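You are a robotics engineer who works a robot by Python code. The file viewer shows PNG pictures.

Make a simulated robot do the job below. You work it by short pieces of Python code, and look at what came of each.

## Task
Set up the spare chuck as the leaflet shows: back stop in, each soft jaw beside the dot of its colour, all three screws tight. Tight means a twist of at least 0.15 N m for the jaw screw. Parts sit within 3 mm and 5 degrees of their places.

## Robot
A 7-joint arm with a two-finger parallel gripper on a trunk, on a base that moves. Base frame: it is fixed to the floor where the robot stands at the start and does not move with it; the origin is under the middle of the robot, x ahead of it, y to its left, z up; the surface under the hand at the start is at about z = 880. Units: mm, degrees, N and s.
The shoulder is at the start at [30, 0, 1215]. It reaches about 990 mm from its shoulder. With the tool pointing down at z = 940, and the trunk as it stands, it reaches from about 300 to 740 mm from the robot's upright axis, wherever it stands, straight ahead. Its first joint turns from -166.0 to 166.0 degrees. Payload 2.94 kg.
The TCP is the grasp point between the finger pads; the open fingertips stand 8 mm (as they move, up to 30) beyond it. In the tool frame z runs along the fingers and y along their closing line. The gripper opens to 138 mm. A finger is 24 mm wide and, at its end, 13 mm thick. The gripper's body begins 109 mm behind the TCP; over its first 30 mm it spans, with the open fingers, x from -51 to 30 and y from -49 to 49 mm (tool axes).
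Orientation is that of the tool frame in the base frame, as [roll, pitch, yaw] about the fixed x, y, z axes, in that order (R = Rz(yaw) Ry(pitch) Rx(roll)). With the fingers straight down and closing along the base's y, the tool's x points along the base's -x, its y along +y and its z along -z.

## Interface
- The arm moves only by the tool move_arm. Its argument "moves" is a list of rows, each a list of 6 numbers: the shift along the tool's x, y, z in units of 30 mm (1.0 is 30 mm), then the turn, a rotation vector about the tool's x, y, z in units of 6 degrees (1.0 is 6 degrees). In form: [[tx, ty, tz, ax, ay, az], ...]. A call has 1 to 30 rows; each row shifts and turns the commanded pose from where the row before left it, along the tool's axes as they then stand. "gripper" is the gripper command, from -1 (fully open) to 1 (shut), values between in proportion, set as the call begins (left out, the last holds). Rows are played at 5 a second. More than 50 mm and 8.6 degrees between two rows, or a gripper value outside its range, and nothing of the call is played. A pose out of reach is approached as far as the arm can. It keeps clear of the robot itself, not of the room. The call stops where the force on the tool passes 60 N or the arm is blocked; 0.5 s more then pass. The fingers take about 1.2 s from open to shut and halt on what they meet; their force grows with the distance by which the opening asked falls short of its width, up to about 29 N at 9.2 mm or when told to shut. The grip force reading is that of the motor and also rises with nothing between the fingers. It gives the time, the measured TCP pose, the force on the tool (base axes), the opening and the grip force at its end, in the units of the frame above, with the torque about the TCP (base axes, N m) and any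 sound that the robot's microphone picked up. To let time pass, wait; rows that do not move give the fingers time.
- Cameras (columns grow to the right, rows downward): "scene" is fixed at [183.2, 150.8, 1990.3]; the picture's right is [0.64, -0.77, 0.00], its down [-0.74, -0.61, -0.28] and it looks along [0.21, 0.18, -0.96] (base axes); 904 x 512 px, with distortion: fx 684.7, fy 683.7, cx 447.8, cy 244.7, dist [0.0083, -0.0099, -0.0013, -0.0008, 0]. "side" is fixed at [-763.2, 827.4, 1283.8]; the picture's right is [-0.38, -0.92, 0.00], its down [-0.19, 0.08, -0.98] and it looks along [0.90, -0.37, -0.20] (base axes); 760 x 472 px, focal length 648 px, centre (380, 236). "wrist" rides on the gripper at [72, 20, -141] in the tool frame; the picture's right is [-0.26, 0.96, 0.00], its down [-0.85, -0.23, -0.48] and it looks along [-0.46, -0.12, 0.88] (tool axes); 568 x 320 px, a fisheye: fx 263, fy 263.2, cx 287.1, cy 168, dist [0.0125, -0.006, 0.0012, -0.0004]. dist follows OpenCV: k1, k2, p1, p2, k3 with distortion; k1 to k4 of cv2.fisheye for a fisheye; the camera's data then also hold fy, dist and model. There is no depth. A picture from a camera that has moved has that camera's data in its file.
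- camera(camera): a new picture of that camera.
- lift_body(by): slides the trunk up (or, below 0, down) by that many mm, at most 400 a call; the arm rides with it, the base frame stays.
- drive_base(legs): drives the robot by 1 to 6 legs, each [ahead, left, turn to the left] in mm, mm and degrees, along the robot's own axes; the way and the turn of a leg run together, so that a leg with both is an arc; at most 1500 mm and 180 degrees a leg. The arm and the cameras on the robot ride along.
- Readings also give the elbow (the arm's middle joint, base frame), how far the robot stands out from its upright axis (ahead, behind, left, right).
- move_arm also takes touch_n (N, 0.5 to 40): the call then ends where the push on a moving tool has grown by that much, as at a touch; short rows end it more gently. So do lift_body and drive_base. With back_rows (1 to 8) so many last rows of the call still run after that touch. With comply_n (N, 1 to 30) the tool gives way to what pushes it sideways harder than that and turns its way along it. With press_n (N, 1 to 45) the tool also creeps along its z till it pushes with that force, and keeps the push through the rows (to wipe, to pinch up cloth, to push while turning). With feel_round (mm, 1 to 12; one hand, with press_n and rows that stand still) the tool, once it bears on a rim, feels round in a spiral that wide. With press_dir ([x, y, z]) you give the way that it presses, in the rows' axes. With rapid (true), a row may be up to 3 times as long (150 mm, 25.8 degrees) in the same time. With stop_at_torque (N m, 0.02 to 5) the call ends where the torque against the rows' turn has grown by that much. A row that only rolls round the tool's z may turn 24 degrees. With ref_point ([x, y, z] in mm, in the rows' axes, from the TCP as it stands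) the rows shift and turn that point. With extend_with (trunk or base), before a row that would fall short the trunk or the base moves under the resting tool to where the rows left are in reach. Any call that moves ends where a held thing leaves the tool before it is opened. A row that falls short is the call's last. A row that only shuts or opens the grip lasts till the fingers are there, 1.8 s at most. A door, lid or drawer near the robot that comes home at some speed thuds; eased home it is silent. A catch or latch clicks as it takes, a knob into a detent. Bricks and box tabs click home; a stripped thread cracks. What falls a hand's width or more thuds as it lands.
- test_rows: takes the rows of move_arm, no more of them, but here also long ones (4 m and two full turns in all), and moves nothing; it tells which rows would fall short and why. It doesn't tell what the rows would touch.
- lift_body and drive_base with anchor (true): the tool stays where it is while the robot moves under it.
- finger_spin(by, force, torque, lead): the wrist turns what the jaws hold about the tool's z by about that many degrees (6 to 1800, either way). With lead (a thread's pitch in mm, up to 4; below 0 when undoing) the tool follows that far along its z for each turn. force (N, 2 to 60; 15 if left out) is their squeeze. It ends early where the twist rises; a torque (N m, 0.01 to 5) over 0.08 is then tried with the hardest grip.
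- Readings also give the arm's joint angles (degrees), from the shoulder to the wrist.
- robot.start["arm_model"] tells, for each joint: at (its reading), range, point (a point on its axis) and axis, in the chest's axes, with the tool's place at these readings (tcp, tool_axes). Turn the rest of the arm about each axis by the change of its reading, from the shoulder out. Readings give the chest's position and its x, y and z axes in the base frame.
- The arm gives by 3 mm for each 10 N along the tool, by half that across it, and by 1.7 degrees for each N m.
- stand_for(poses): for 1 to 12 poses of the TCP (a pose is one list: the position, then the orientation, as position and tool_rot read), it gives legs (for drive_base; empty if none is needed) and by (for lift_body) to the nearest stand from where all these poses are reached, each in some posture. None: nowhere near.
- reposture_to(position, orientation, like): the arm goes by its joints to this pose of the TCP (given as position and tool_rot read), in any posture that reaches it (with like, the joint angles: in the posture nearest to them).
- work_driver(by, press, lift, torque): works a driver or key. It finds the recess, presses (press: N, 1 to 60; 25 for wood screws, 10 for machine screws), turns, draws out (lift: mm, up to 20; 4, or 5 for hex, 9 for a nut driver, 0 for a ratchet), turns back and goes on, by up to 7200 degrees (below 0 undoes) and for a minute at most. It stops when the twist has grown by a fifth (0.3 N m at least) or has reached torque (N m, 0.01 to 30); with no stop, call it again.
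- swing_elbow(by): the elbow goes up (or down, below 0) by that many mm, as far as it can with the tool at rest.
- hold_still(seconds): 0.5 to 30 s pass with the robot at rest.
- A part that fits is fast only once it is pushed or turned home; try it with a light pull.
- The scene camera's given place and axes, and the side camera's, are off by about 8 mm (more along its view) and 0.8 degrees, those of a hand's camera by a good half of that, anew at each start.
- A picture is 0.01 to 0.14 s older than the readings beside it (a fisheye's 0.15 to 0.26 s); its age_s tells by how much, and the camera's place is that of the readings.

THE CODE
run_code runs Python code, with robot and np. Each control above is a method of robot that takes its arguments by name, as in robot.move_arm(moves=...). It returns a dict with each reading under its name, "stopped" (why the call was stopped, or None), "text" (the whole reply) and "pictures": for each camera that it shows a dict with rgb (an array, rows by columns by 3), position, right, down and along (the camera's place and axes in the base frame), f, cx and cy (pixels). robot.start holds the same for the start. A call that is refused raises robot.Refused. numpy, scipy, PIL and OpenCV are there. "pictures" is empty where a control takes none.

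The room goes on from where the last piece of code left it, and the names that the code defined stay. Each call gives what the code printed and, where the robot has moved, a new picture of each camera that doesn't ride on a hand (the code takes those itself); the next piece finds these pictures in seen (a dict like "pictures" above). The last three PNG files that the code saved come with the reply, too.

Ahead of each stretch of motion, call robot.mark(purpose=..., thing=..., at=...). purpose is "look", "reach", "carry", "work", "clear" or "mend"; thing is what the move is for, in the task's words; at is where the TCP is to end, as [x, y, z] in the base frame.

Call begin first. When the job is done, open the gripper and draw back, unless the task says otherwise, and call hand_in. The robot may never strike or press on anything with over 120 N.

Request:
begin()

```text
The code runs in /workdir/runs/start0.
time_s: 0.0
position: [414.4, 247.4, 1213.9]
tool_rot: [179.9, 0.0, 179.9]
ft_force: [-0.5, -0.8, -0.5]
ft_torque: [0.0, -0.01, -0.02]
gripper_width: 138.2
finger_force: 0.0
joint angles: [-23.9, 12.9, 10.6, 94.8, -2.5, 72.5, 35.0]
elbow: [130.9, 51.7, 1559.6]
trunk travel left (down, up): [-435.0, 18.0]
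robot x, y, heading: [2.0, 0.8, 0.0]
stands out: [465.0, 283.0, 341.0, 283.0]
chest position: [-0.5, 0.6, 1214.7]
chest axes: [[1.0, 0.0, 0.0], [0.0, 1.0, 0.0], [0.0, 0.0, 1.0]]
at 0 s; pictures: scene, side
```

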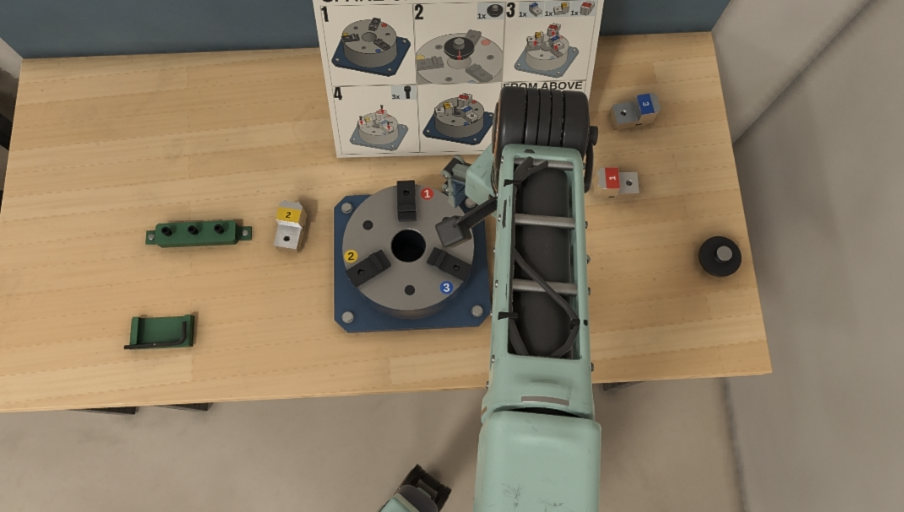

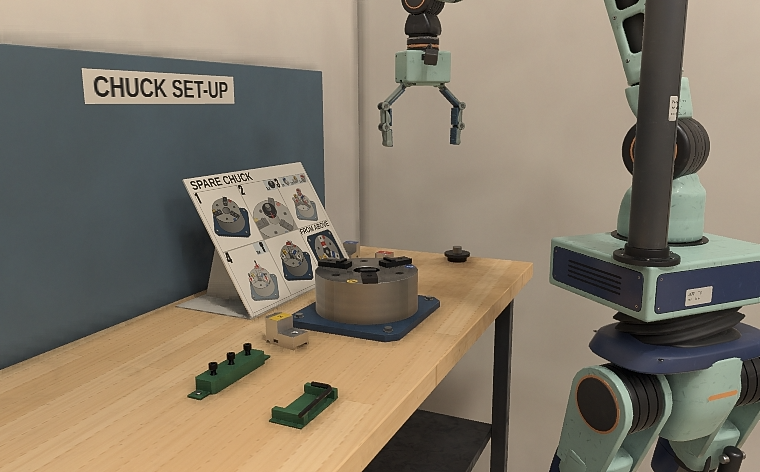

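```python
import cv2, json
from PIL import Image
print(robot.start.keys())
print(robot.start['text'])
print(robot.start['arm_model'])
for k,v in robot.start['pictures'].items():
    print(k,{a:b for a,b in v.items() if a!='rgb'})
def save(a,name,box=None,s=1):
    if box is not None:
        a=a[box[1]:box[3],box[0]:box[2]]
    if s!=1: a=cv2.resize(a,None,fx=s,fy=s,interpolation=cv2.INTER_CUBIC)
    Image.fromarray(a).save(name)
P0=robot.start['pictures']
w=robot.camera(camera='wrist')
W0=w['pictures']['wrist']
print({a:b for a,b in W0.items() if a!='rgb'})
save(W0['rgb'],'w.png',None,2.5)
save(P0['scene']['rgb'],'a.png',(300,0,680,180),4)
save(P0['side']['rgb'],'b.png',(160,150,480,440),4)
```

```text
dict_keys(['stopped', 'text', 'time_s', 'position', 'tool_rot', 'ft_force', 'ft_torque', 'gripper_width', 'finger_force', 'joint angles', 'elbow', 'trunk travel left (down, up)', 'robot x, y, heading', 'stands out', 'chest position', 'chest axes', 'pictures', 'arm_model'])
time_s: 0.0
position: [414.4, 247.4, 1213.9]
tool_rot: [179.9, 0.0, 179.9]
ft_force: [-0.5, -0.8, -0.5]
ft_torque: [0.0, -0.01, -0.02]
gripper_width: 138.2
finger_force: 0.0
joint angles: [-23.9, 12.9, 10.6, 94.8, -2.5, 72.5, 35.0]
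elbow: [130.9, 51.7, 1559.6]
trunk travel left (down, up): [-435.0, 18.0]
robot x, y, heading: [2.0, 0.8, 0.0]
stands out: [465.0, 283.0, 341.0, 283.0]
chest position: [-0.5, 0.6, 1214.7]
chest axes: [[1.0, 0.0, 0.0], [0.0, 1.0, 0.0], [0.0, 0.0, 1.0]]
{'at': [-23.92, 12.93, 10.61, 94.79, -2.46, 72.51, 35.01], 'range': [[-164.0, 164.0], [-84.0, 118.0], [-147.0, 147.0], [2.0, 147.0], [-164.0, 164.0], [-115.0, 115.0], [-172.0, 172.0]], 'point': [[30.0, 0.0, -140.0], [30.0, 0.0, 0.0], [52.1, 9.8, 105.3], [131.0, 51.7, 343.4], [227.8, 117.7, 342.3], [413.7, 247.9, 270.8], [413.7, 247.9, 200.8]], 'axis': [[0.0, 0.0, -1.0], [-0.4055, 0.9141, 0.0], [0.2045, 0.0907, 0.9746], [-0.5625, 0.8258, 0.0412], [0.7812, 0.5472, -0.3005], [-0.5736, 0.8191, 0.0002], [-0.0001, 0.0001, -1.0]], 'slides': [False, False, False, False, False, False, False], 'tcp': [413.7, 247.9, -1.2], 'tool_axes': [[-1.0, 0.0002, 0.0001], [0.0002, 1.0, 0.0001], [-0.0001, 0.0001, -1.0]]}
scene {'position': array([ 183.2,  150.8, 1990.3]), 'right': array([ 0.639 , -0.7692,  0.    ]), 'down': array([-0.7387, -0.6136, -0.279 ]), 'along': array([ 0.2146,  0.1783, -0.9603]), 'f': 684.7, 'cx': 447.8, 'cy': 244.7, 'fy': 683.7, 'dist': array([ 0.0083, -0.0099, -0.0013, -0.0008,  0.    ]), 'model': 'radial', 'age_s': 0.129}
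wrist {'position': array([ 341. ,  267.3, 1355. ]), 'right': array([2.615e-01, 9.652e-01, 7.000e-04]), 'down': array([ 0.8491, -0.2304,  0.4754]), 'along': array([ 0.459 , -0.1237, -0.8798]), 'f': 263.0, 'cx': 287.1, 'cy': 168.0, 'fy': 263.2, 'dist': array([ 0.0125, -0.006 ,  0.0012, -0.0004]), 'model': 'fisheye', 'age_s': 0.208}
side {'position': array([-763.2,  827.4, 1283.8]), 'right': array([-0.3824, -0.924 ,  0.    ]), 'down': array([-0.187 ,  0.0774, -0.9793]), 'along': array([ 0.9049, -0.3745, -0.2024]), 'f': 648.4, 'cx': 380.0, 'cy': 236.0, 'age_s': 0.11}
{'position': array([ 341. ,  267.3, 1355. ]), 'right': array([2.615e-01, 9.652e-01, 7.000e-04]), 'down': array([ 0.8491, -0.2304,  0.4754]), 'along': array([ 0.459 , -0.1237, -0.8798]), 'f': 263.0, 'cx': 287.1, 'cy': 168.0, 'fy': 263.2, 'dist': array([ 0.0125, -0.006 ,  0.0012, -0.0004]), 'model': 'fisheye', 'age_s': 0.208}
at 0 s; pictures: w.png, a.png, b.png
```

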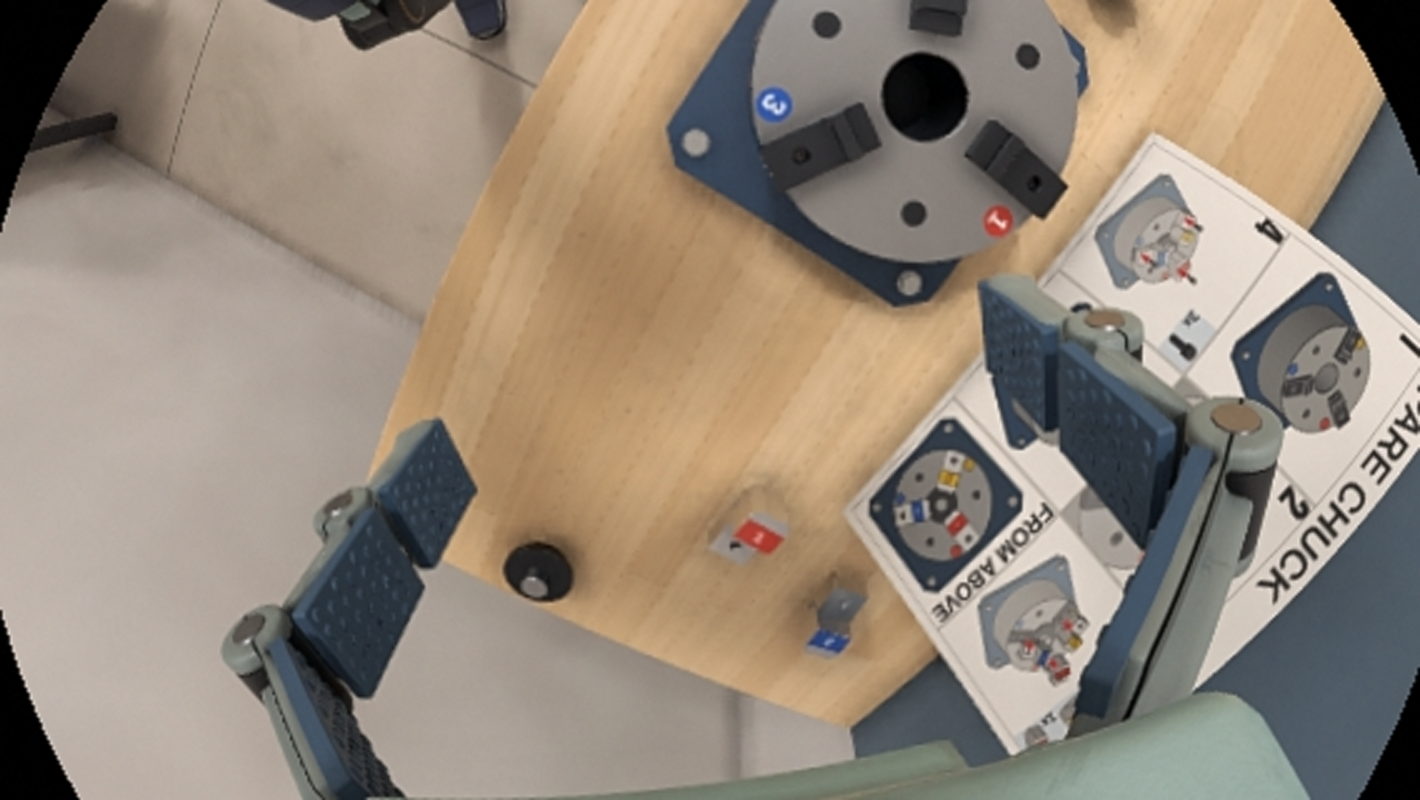

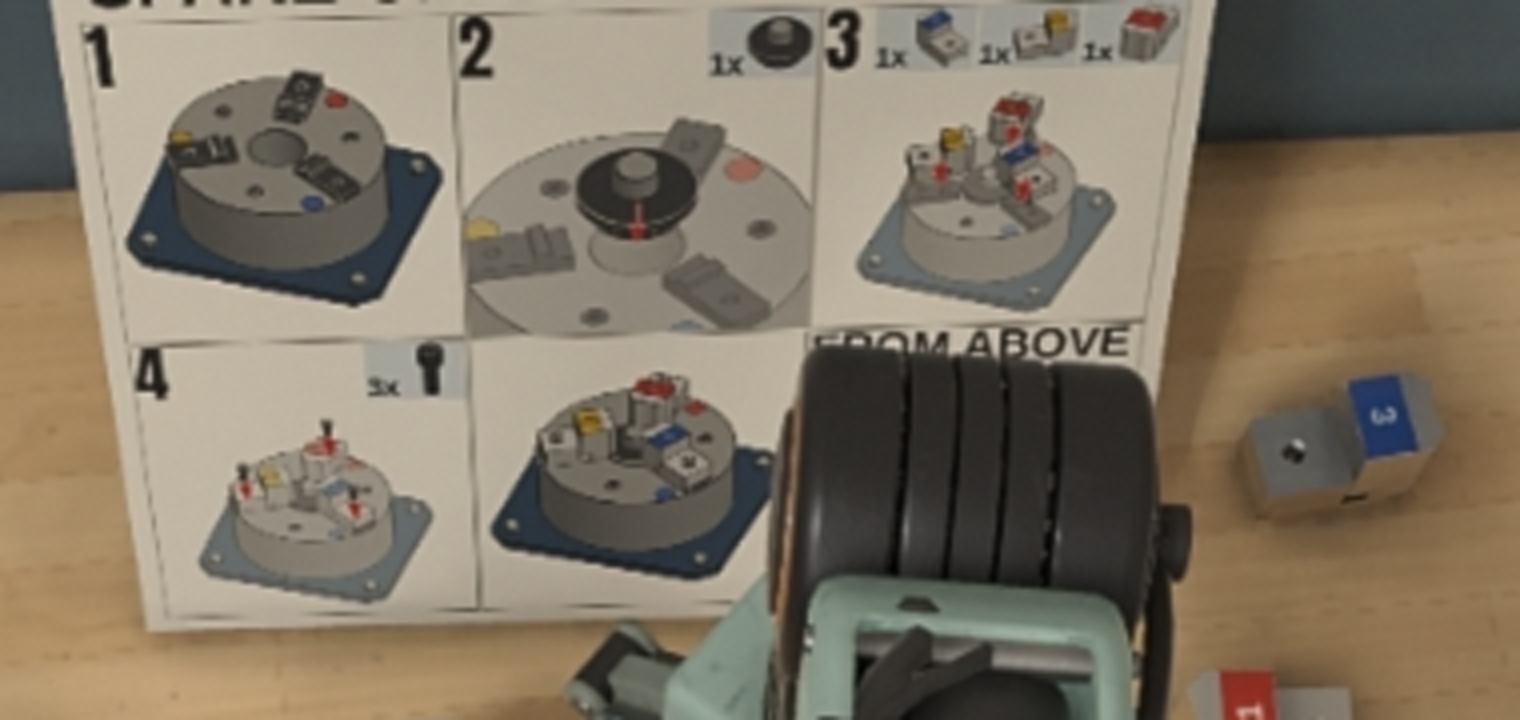

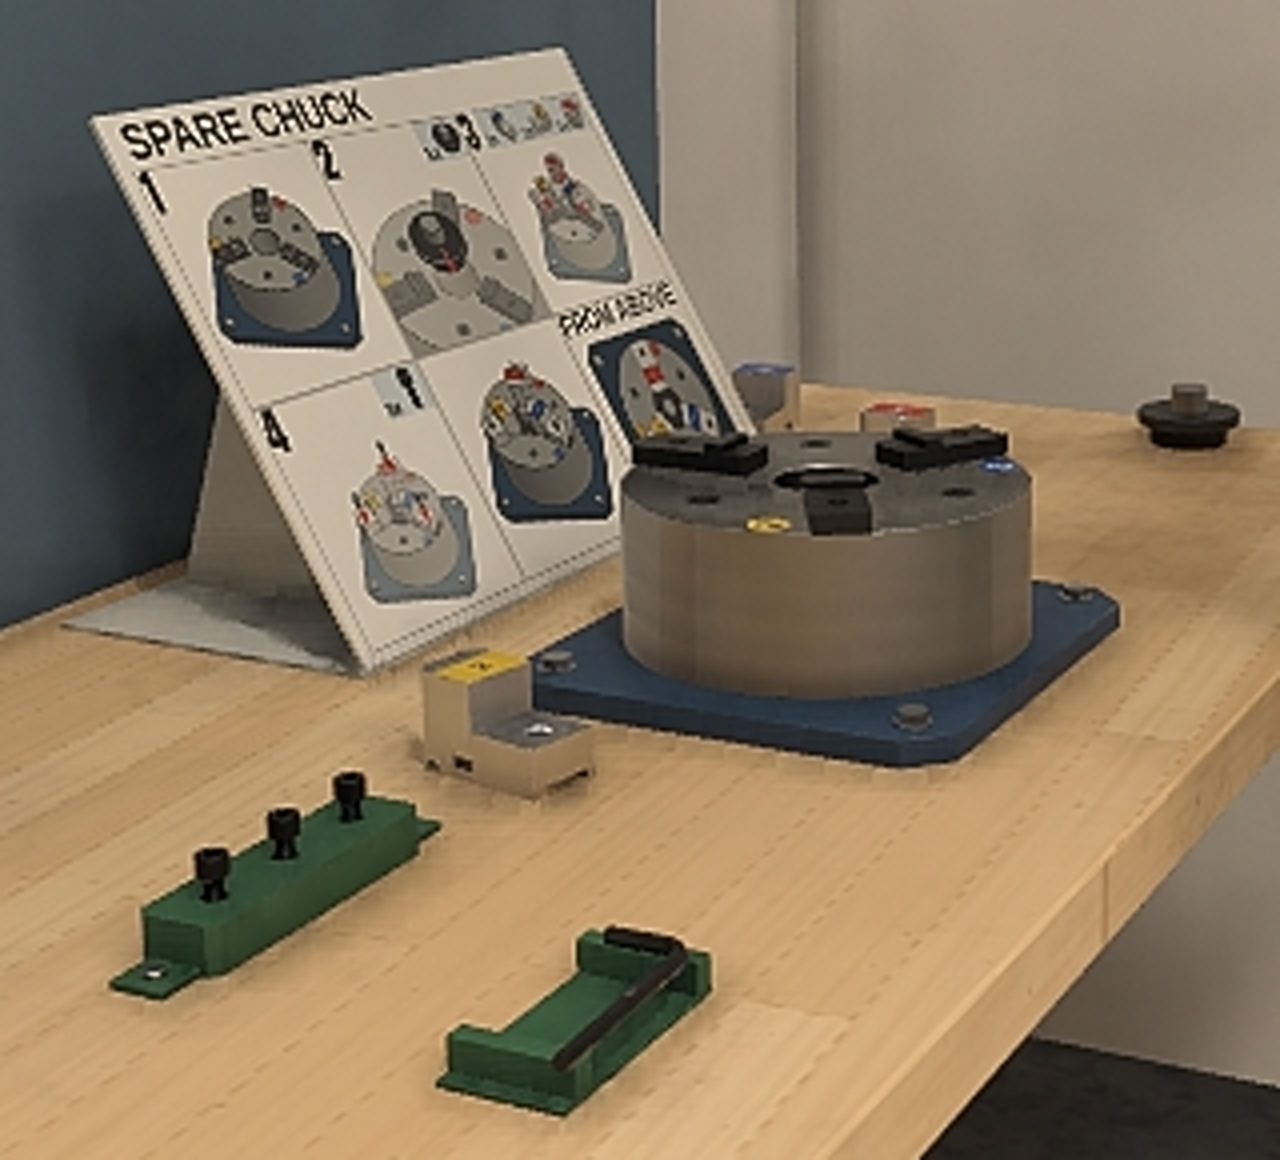

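```python
from scipy.spatial.transform import Rotation as Rot
from scipy.optimize import least_squares
np.set_printoptions(precision=2,suppress=True,linewidth=150)
def camR(c):
    R=np.array([c['right'],c['down'],c['along']],float).T
    u,s,vt=np.linalg.svd(R); return u@vt
def Kof(c): return np.array([[c['f'],0,c['cx']],[0,c.get('fy',c['f']),c['cy']],[0,0,1.]])
def ray(c,uv):
    p=np.array(uv,float).reshape(-1,1,2)
    if c.get('model')=='fisheye': n=cv2.fisheye.undistortPoints(p,Kof(c),np.array(c['dist'],float))
    else: n=cv2.undistortPoints(p,Kof(c),np.array(c.get('dist',np.zeros(5)),float))
    n=n.reshape(-1,2); d=np.c_[n,np.ones(len(n))]@camR(c).T
    d/=np.linalg.norm(d,axis=1)[:,None]
    return d if np.ndim(uv)>1 else d[0]
def onz(c,uv,z):
    d=ray(c,uv); o=np.array(c['position'],float)
    return o+d*((z-o[2])/d[...,2:3])
def proj(c,X):
    X=np.array(X,float); q=(X.reshape(-1,3)-c['position'])@camR(c)
    if c.get('model')=='fisheye':
        r=np.hypot(q[:,0],q[:,1]); th=np.arctan2(r,q[:,2]); k=c['dist']
        td=th*(1+k[0]*th**2+k[1]*th**4+k[2]*th**6+k[3]*th**8)
        uv=np.c_[c['f']*td*q[:,0]/np.maximum(r,1e-9)+c['cx'],c['fy']*td*q[:,1]/np.maximum(r,1e-9)+c['cy']]
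    else:
        uv=cv2.projectPoints(q.reshape(-1,1,3),np.zeros(3),np.zeros(3),Kof(c),np.array(c.get('dist',np.zeros(5)),float))[0].reshape(-1,2)
    return uv if X.ndim>1 else uv[0]
def tri(obs):
    A=np.zeros((3,3));b=np.zeros(3)
    for c,uv in obs:
        d=ray(c,uv);M=np.eye(3)-np.outer(d,d);A+=M;b+=M@c['position']
    X=np.linalg.solve(A,b)
    return X,[np.round(proj(c,X)-uv,1) for c,uv in obs]
def shot(cam,n=6):
    L=[robot.camera(camera=cam)['pictures'][cam] for i in range(n)]
    c=dict(L[-1]); c['rgb']=np.clip(np.mean([l['rgb'].astype(float) for l in L],0)+.5,0,255).astype(np.uint8)
    return c
def zoom(c,box,s,name=None,gam=1.0,pts=None,lines=None,step=10):
    a=c['rgb'][box[1]:box[3],box[0]:box[2]]
    a=(255*(a/255.)**gam).astype(np.uint8)
    a=cv2.resize(a,None,fx=s,fy=s,interpolation=cv2.INTER_CUBIC).copy()
    f=lambda p:(int(round((p[0]-box[0]+.5)*s-.5)),int(round((p[1]-box[1]+.5)*s-.5)))
    for u in range(-(-box[0]//step)*step,box[2],step):
        x=f((u,0))[0]; cv2.line(a,(x,0),(x,8),(255,255,0),1); cv2.putText(a,str(u),(x-12,20),0,0.4,(255,255,0),1)
    for v in range(-(-box[1]//step)*step,box[3],step):
        y=f((0,v))[1]; cv2.line(a,(0,y),(8,y),(255,255,0),1); cv2.putText(a,str(v),(10,y+4),0,0.4,(255,255,0),1)
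    if pts is not None:
        for p in pts: cv2.drawMarker(a,f(p),(255,0,255),cv2.MARKER_CROSS,9,1)
    if lines is not None:
        for L in lines: cv2.polylines(a,[np.array([f(p) for p in L],np.int32)],False,(0,255,0),1,cv2.LINE_AA)
    if name: Image.fromarray(a).save(name)
    return a
S0=shot('scene',10);D0=shot('side',10);W0=shot('wrist',10)
zoom(S0,(320,165,500,340),7,'a.png',0.7)
zoom(S0,(110,185,320,360),7,'b.png',0.7)
zoom(S0,(580,80,760,290),6,'c.png',0.7)
for n,uv,z in [('chuck',(408,245),960),('stop',(724,253),910),('red',(615,180),910),('blue',(635,110),910),('yel',(289,226),910),('s1',(168,230),920),('s3',(219,228),920),('key',(160,345),900)]:
    print(n,onz(S0,uv,z))
print(tri([(S0,(408,245)),(D0,(366.5,269.5)),(W0,(370,38))]))
```

```text
chuck [373.23 389.73 960.  ]
stop [702.44  -5.63 910.  ]
red [692.65 206.87 910.  ]
blue [820.94 256.74 910.  ]
yel [281.51 574.02 910.  ]
s1 [149.26 717.14 920.  ]
s3 [204.91 655.67 920.  ]
key [  6.94 598.32 900.  ]
(array([369.87, 386.76, 966.57]), [array([-0.2,  1.6]), array([-0. , -0.1]), array([1.2, 1.2])])
at 0 s; pictures: a.png, b.png, c.png
```

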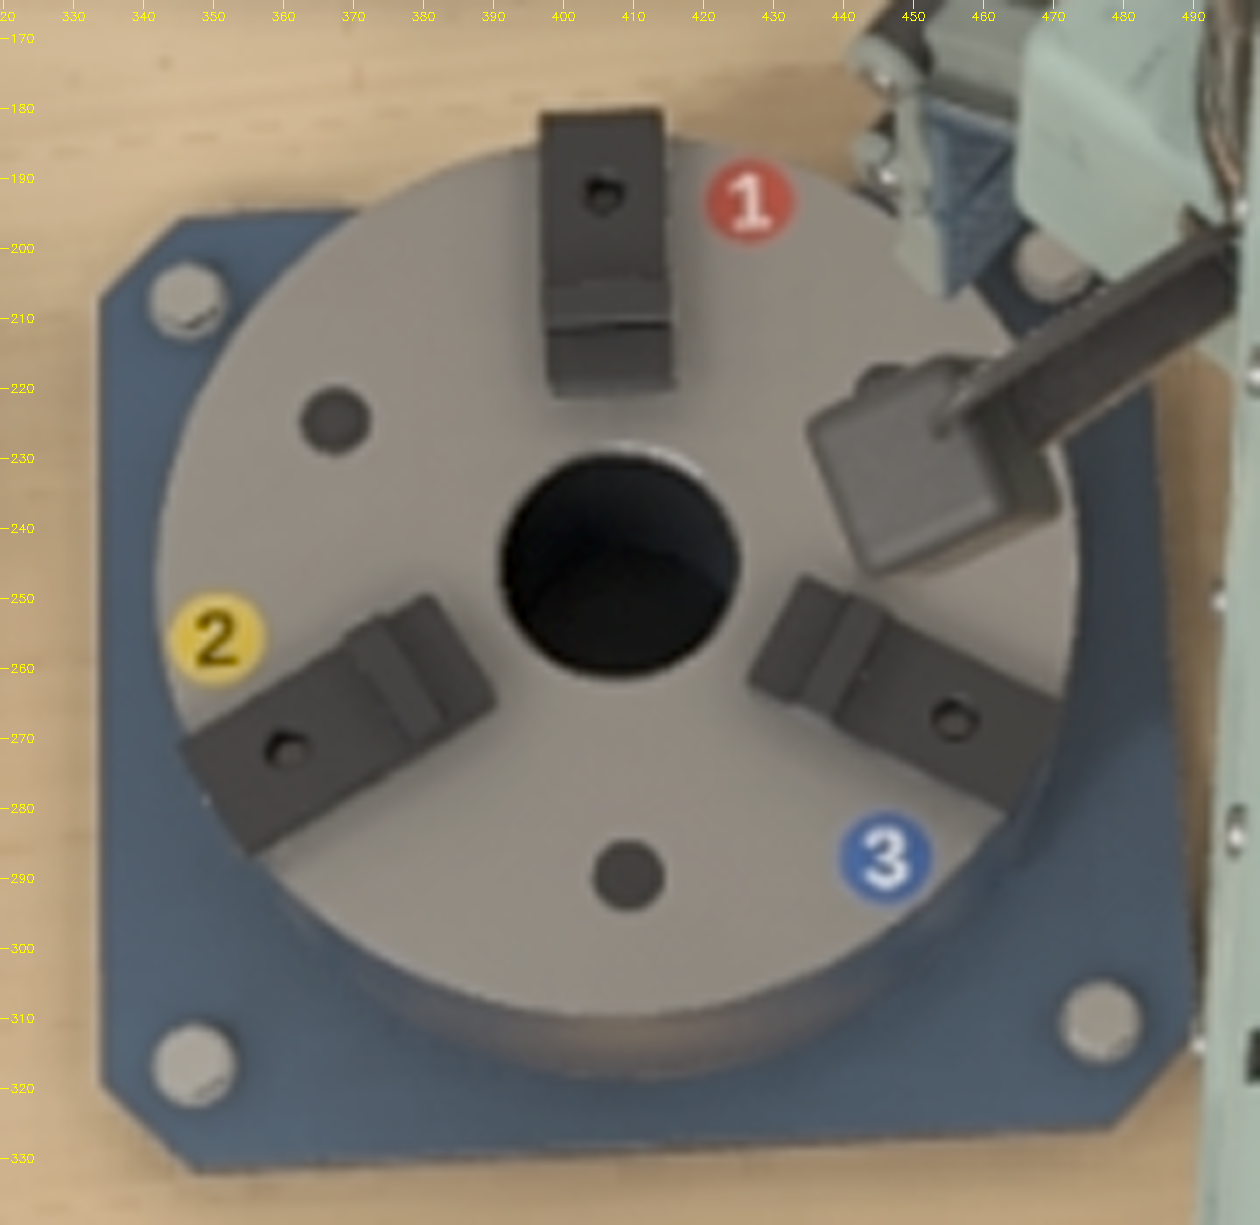

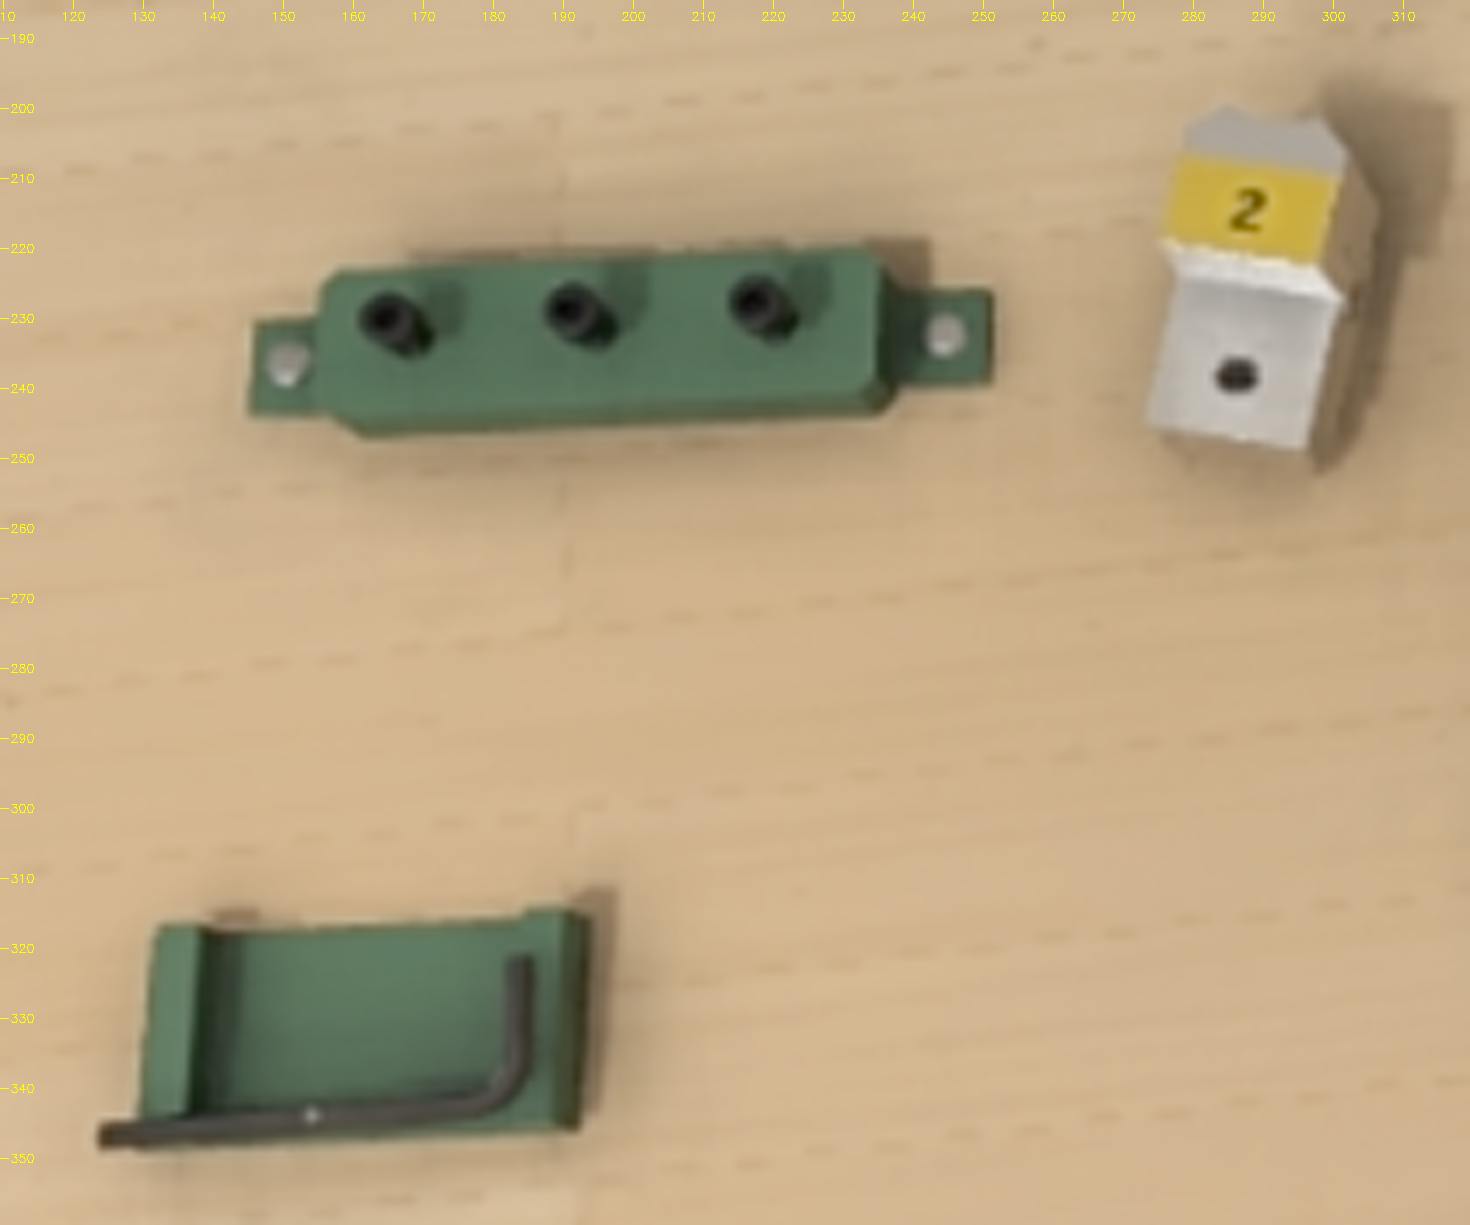

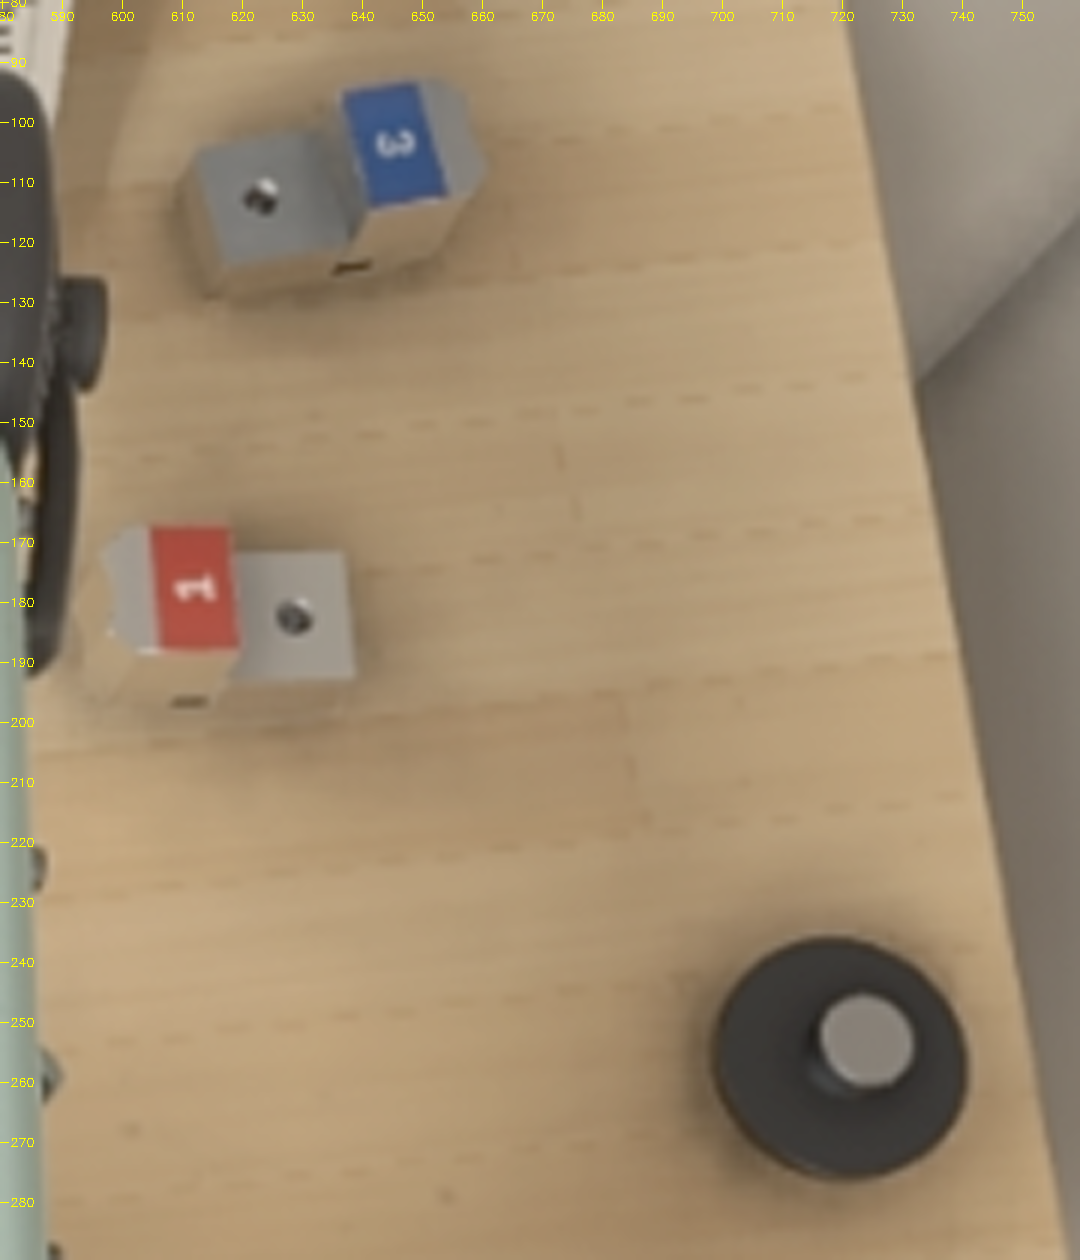

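```python
zoom(D0,(300,225,480,345),8,'a.png',0.6)
zoom(D0,(180,300,350,435),8,'b.png',0.6)
zoom(W0,(190,0,440,280),5,'c.png',0.7)
```

```text
at 0 s; pictures: a.png, b.png, c.png
```

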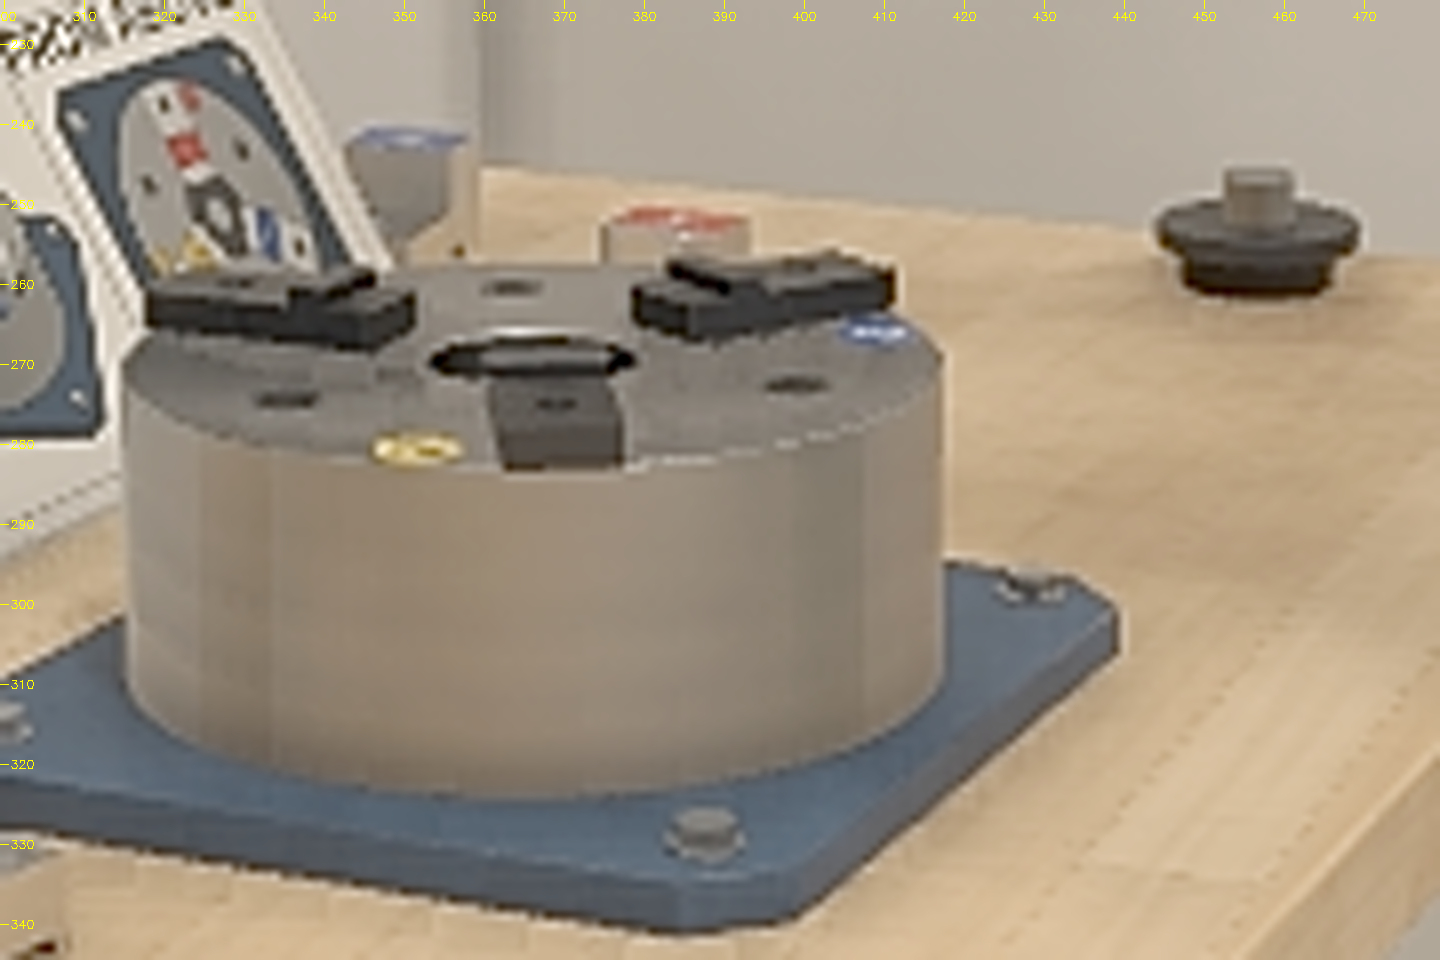

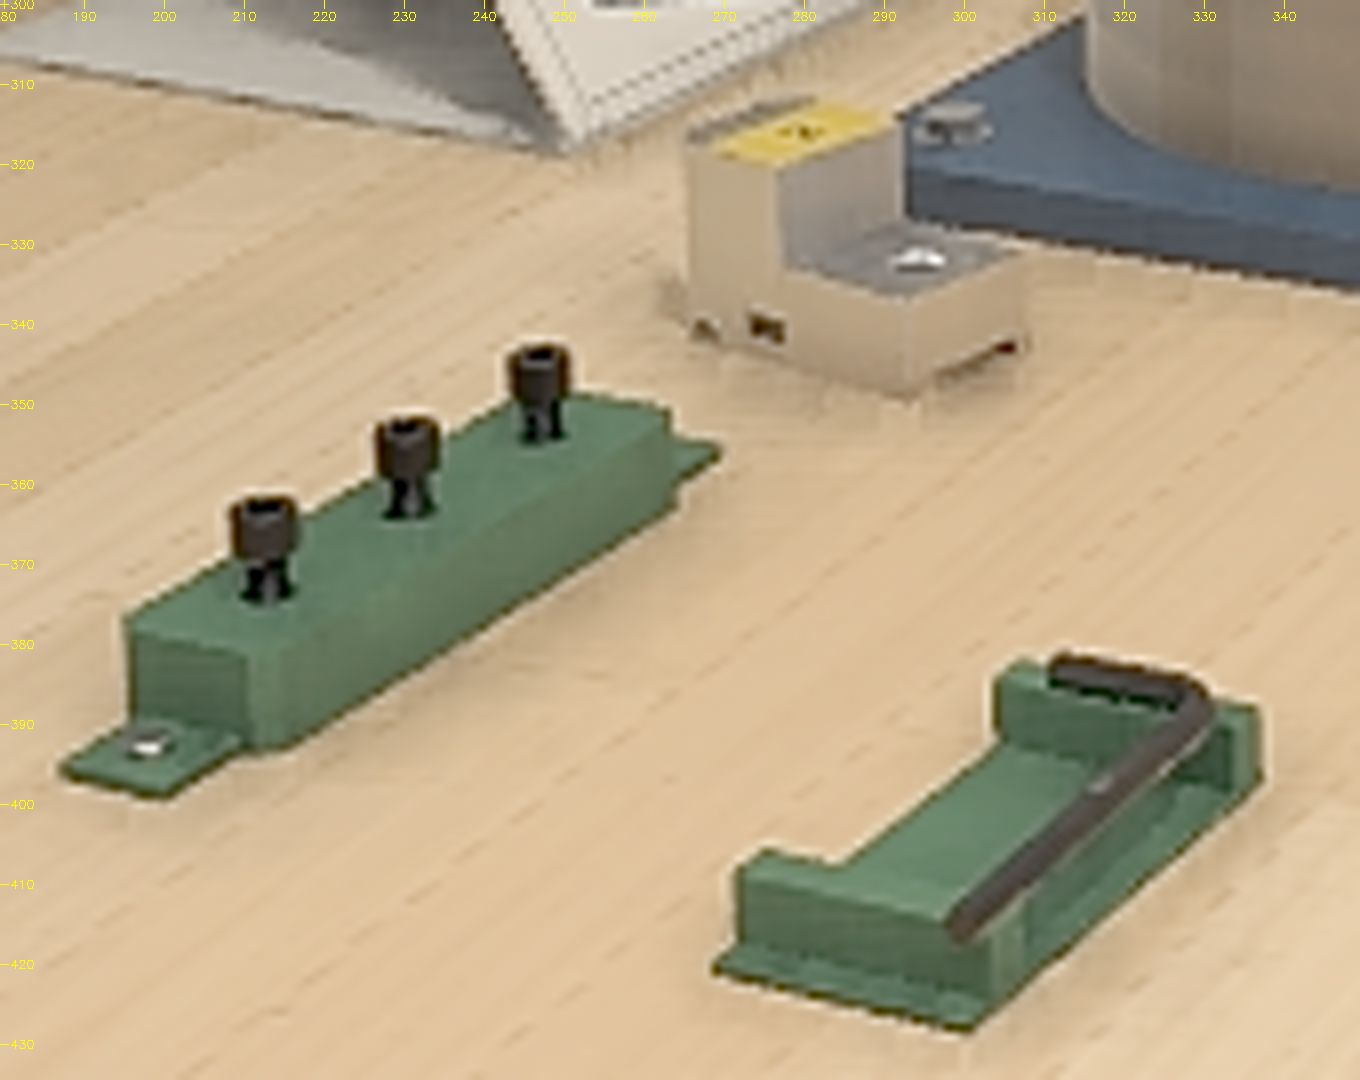

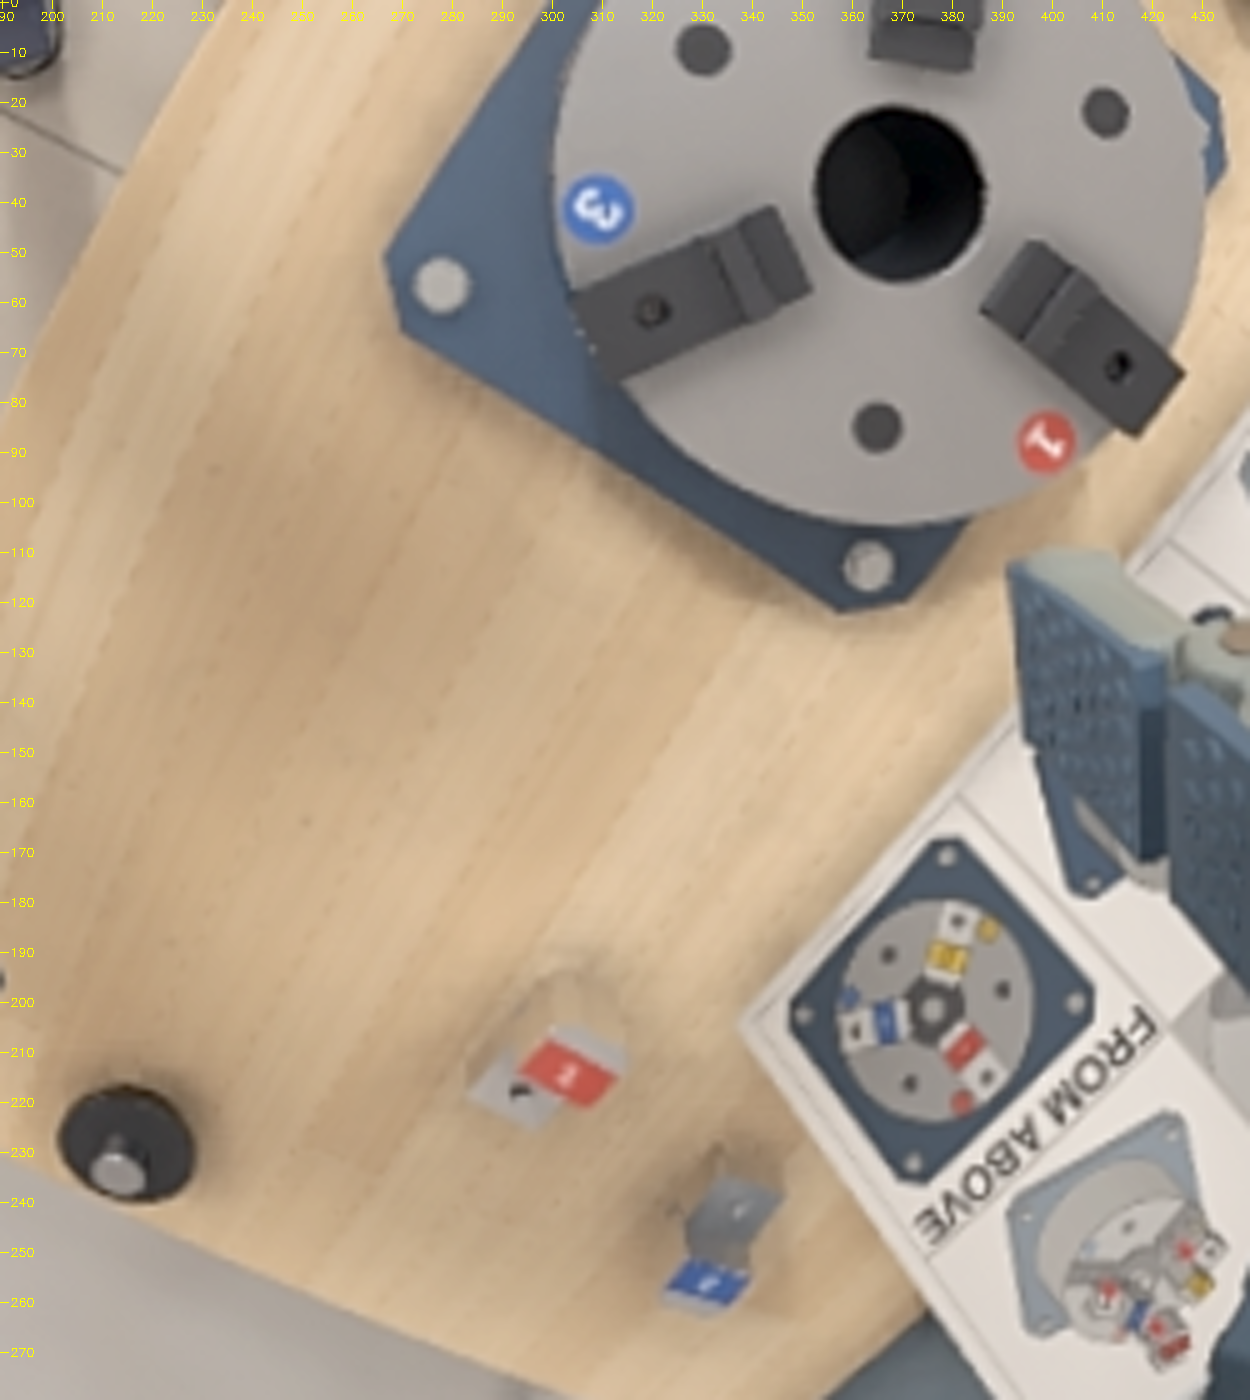

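```python
OBS=[]  # (kind, cam, {name:uv})
OBS.append(('scene',S0,dict(bore=(408.14,245.3),d1=(426.6,193.3),d2=(350.4,255.9),d3=(446.0,287.1),A=(367.4,224.7),B=(409.4,289.7),h1=(405.9,192.1),h2=(360.4,271.6),h3=(456.0,267.3),
 bTL=(346.4,207.4),bBL=(347.3,316.7),bBR=(476.9,310.3),bTR=(469.9,202.4),s1=(164.6,229.9),s2=(191.0,228.6),s3=(217.6,227.4),yh=(286.3,238.1),yl=(288.1,214.6),rb=(150.7,236.7),kt=(123.9,346.9),ks=(183.9,321),
 knob=(724.1,252.9),rl=(612.1,177.6),rh=(628.6,182.4),bl=(645.3,103.8),bh=(623.1,112.4))))
OBS.append(('side',D0,dict(bore=(366.2,269.2),d2=(351.8,280.7),d3=(409.2,265.9),A=(335.4,274.6),B=(399.2,272.6),C=(363.9,260.6),h2=(369.1,275.1),bBL=(387.7,327.3),bBR=(428.7,297.1),knob=(456.9,246.3),rl=(384.6,251.9),bl=(350.8,241.8),
 s1=(212.6,362.7),s2=(230.4,352.8),s3=(246.9,343.8),yl=(279.9,316.1),yh=(294.3,331.9),rb=(198.3,392.3),bTL=(298.9,313.6),kt=(299.2,415.6),ks=(311.1,382.9))))
OBS.append(('wrist',W0,dict(bore=(369.6,38.4),d3=(309.2,41.4),d1=(398.8,88.0),B=(330.4,9.4),A=(410.6,22.0),C=(365.0,85.0),h3=(320.0,61.8),h1=(413.2,73.0),bBR=(277.8,56.6),bTR=(363.4,112.8),knob=(213.0,234.4),rl=(303.2,214.4),bl=(331.2,256.2),rh=(293.8,217.6),bh=(337.2,241.6))))
def adj(c,p):
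    R=camR(c); d=dict(c); d['position']=np.array(c['position'])+R@p[:3]
    R2=R@Rot.from_rotvec(np.radians(p[3:6])).as_matrix()
    d['right'],d['down'],d['along']=R2.T
    return d
CAL={k:np.zeros(6) for k in('scene','side','wrist')}
def bundle(OBS,priors={},verbose=True):
    names=sorted({n for _,_,o in OBS for n in o if sum(n in q for _,_,q in OBS)>=2})
    X0=np.array([tri([(c,np.array(o[n])) for _,c,o in OBS if n in o])[0] for n in names])
    kinds=['scene','side','wrist']; nO=len(OBS)
    def cams(x):
        return [adj(adj(c,x[6*kinds.index(k):6*kinds.index(k)+6]),x[18+6*i:24+6*i]) for i,(k,c,o) in enumerate(OBS)]
    def res(x,rep=False):
        X=x[18+6*nO:].reshape(-1,3); r=[]
        for i,(cc,(k,c,o)) in enumerate(zip(cams(x),OBS)):
            ns=[n for n in o if n in names]
            e=proj(cc,X[[names.index(n) for n in ns]])-np.array([o[n] for n in ns])
            if rep: print(k,i,'rms',np.sqrt((e**2).mean()).round(2),{n:q.round(1).tolist() for n,q in zip(ns,e) if np.abs(q).max()>0.7})
            r.append(e.ravel()/0.35)
            r.append(x[18+6*i:24+6*i]/(np.array([.4,.4,.4,.07,.07,.07]) if k=='wrist' else (np.array([.5,.5,.5,.05,.05,.05]) if k=='scene' else 1e-3)))
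        r.append(x[0:6]/[5,5,8,.5,.5,.5]);r.append(x[6:12]/[5,5,8,.5,.5,.5]);r.append(x[12:18]/[3,3,4,.3,.3,.3])
        for n,(v,s) in priors.items():
            if n in names: r.append((X[names.index(n)]-v)/s)
        return np.concatenate(r)
    s=least_squares(res,np.r_[np.zeros(18+6*nO),X0.ravel()],loss='soft_l1',f_scale=2,x_scale='jac')
    if verbose: res(s.x,True)
    cov=np.linalg.inv(s.jac.T@s.jac); sd=np.sqrt(np.diag(cov))
    for i,k in enumerate(kinds):
        CAL[k]=s.x[6*i:6*i+6]
        if verbose: print(k,CAL[k],sd[6*i:6*i+6])
    PT=dict(zip(names,s.x[18+6*nO:].reshape(-1,3)))
    if verbose:
        for n,q in zip(names,sd[18+6*nO:].reshape(-1,3)): print(n,PT[n],q)
    return PT,cams(s.x)
PT,CC=bundle(OBS)
Sc,Dc,Wc=CC
for uv in [(0,411),(771,372),(711,32),(22,59),(337,158)]: print(uv,onz(Sc,uv,880))
print('leaflet corner',tri([(Sc,np.array((337,157.5))),(Dc,np.array((250.3,318.5)))]))
print('table corner',tri([(Sc,np.array((771,372))),(Dc,np.array((533,262.5)))]))
print('leaflet right corner',onz(Wc,(337,205),882))
zoom(D0,(480,180,760,472),4,'a.png',0.7,step=20)
zoom(S0,(0,330,904,512),2,'b.png',0.7,step=50)
```

```text
scene 0 rms 0.07 {}
side 1 rms 0.09 {}
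wrist 2 rms 0.07 {}
scene [-0.87  0.85 13.67 -0.13  0.2  -0.12] [3.76 3.89 6.05 0.25 0.24 0.19]
side [ 0.06 -4.29 -9.58  0.19  0.26  0.12] [3.9  4.8  8.91 0.23 0.19 0.3 ]
wrist [-0.36  0.85  1.09 -0.21  0.02 -0.07] [2.63 2.79 3.6  0.24 0.24 0.2 ]
A [354.75 450.15 974.82] [3.48 3.38 4.78]
B [318.62 334.28 975.48] [3.41 3.15 4.74]
C [436.94 360.33 975.09] [3.7  3.32 4.98]
bBL [232.4  394.69 902.32] [3.55 3.33 4.99]
bBR [371.78 242.97 901.3 ] [3.69 3.4  5.32]
bTL [367.55 518.79 902.47] [3.75 3.73 5.28]
bTR [504.05 365.94 907.09] [ 6.61  4.67 16.15]
bh [797.95 266.86 911.31] [6.75 4.02 7.2 ]
bl [825.1  245.65 928.89] [6.67 4.05 6.41]
bore [370.08 380.96 974.53] [3.5  3.26 4.83]
d1 [452.03 413.57 975.53] [4.25 4.02 8.39]
d2 [301.17 436.87 975.02] [3.41 3.3  4.69]
d3 [356.79 294.66 975.8 ] [3.47 3.18 4.84]
h1 [430.52 436.82 985.08] [3.89 3.87 6.99]
h2 [291.59 406.56 984.7 ] [3.37 3.21 4.62]
h3 [387.77 301.33 985.34] [3.75 3.32 9.47]
knob [693.65  -3.87 921.77] [5.68 4.69 6.29]
ks [ 62.2  587.72 901.5 ] [3.95 3.79 4.85]
kt [-26.25 630.16 901.04] [4.29 3.96 4.83]
rb [124.24 736.65 887.62] [3.98 4.53 5.19]
rh [702.56 184.82 904.76] [5.92 3.98 7.02]
rl [680.49 209.82 928.53] [5.39 3.83 6.  ]
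s1 [148.31 711.27 919.11] [3.83 4.35 4.99]
s2 [177.05 680.35 919.14] [3.75 4.21 4.98]
s3 [205.97 649.31 918.76] [3.69 4.08 4.99]
yh [264.7  556.57 905.97] [3.62 3.76 5.08]
yl [293.8  573.64 927.63] [3.6  3.81 5.01]
(0, 411) [-221.2   712.77  880.  ]
(771, 372) [ 596.99 -175.89  880.  ]
(711, 32) [1051.12  241.51  880.  ]
(22, 59) [ 207.35 1161.38  880.  ]
(337, 158) [427.87 599.06 880.  ]
leaflet corner (array([427.93, 598.76, 884.35]), [array([-0.2, -0.4]), array([0.4, 0.2])])
table corner (array([ 595.17, -175.54,  883.52]), [array([0.2, 0.5]), array([-0.3, -0. ])])
leaflet right corner [712.2  283.87 882.  ]
at 0 s; pictures: a.png, b.png
```

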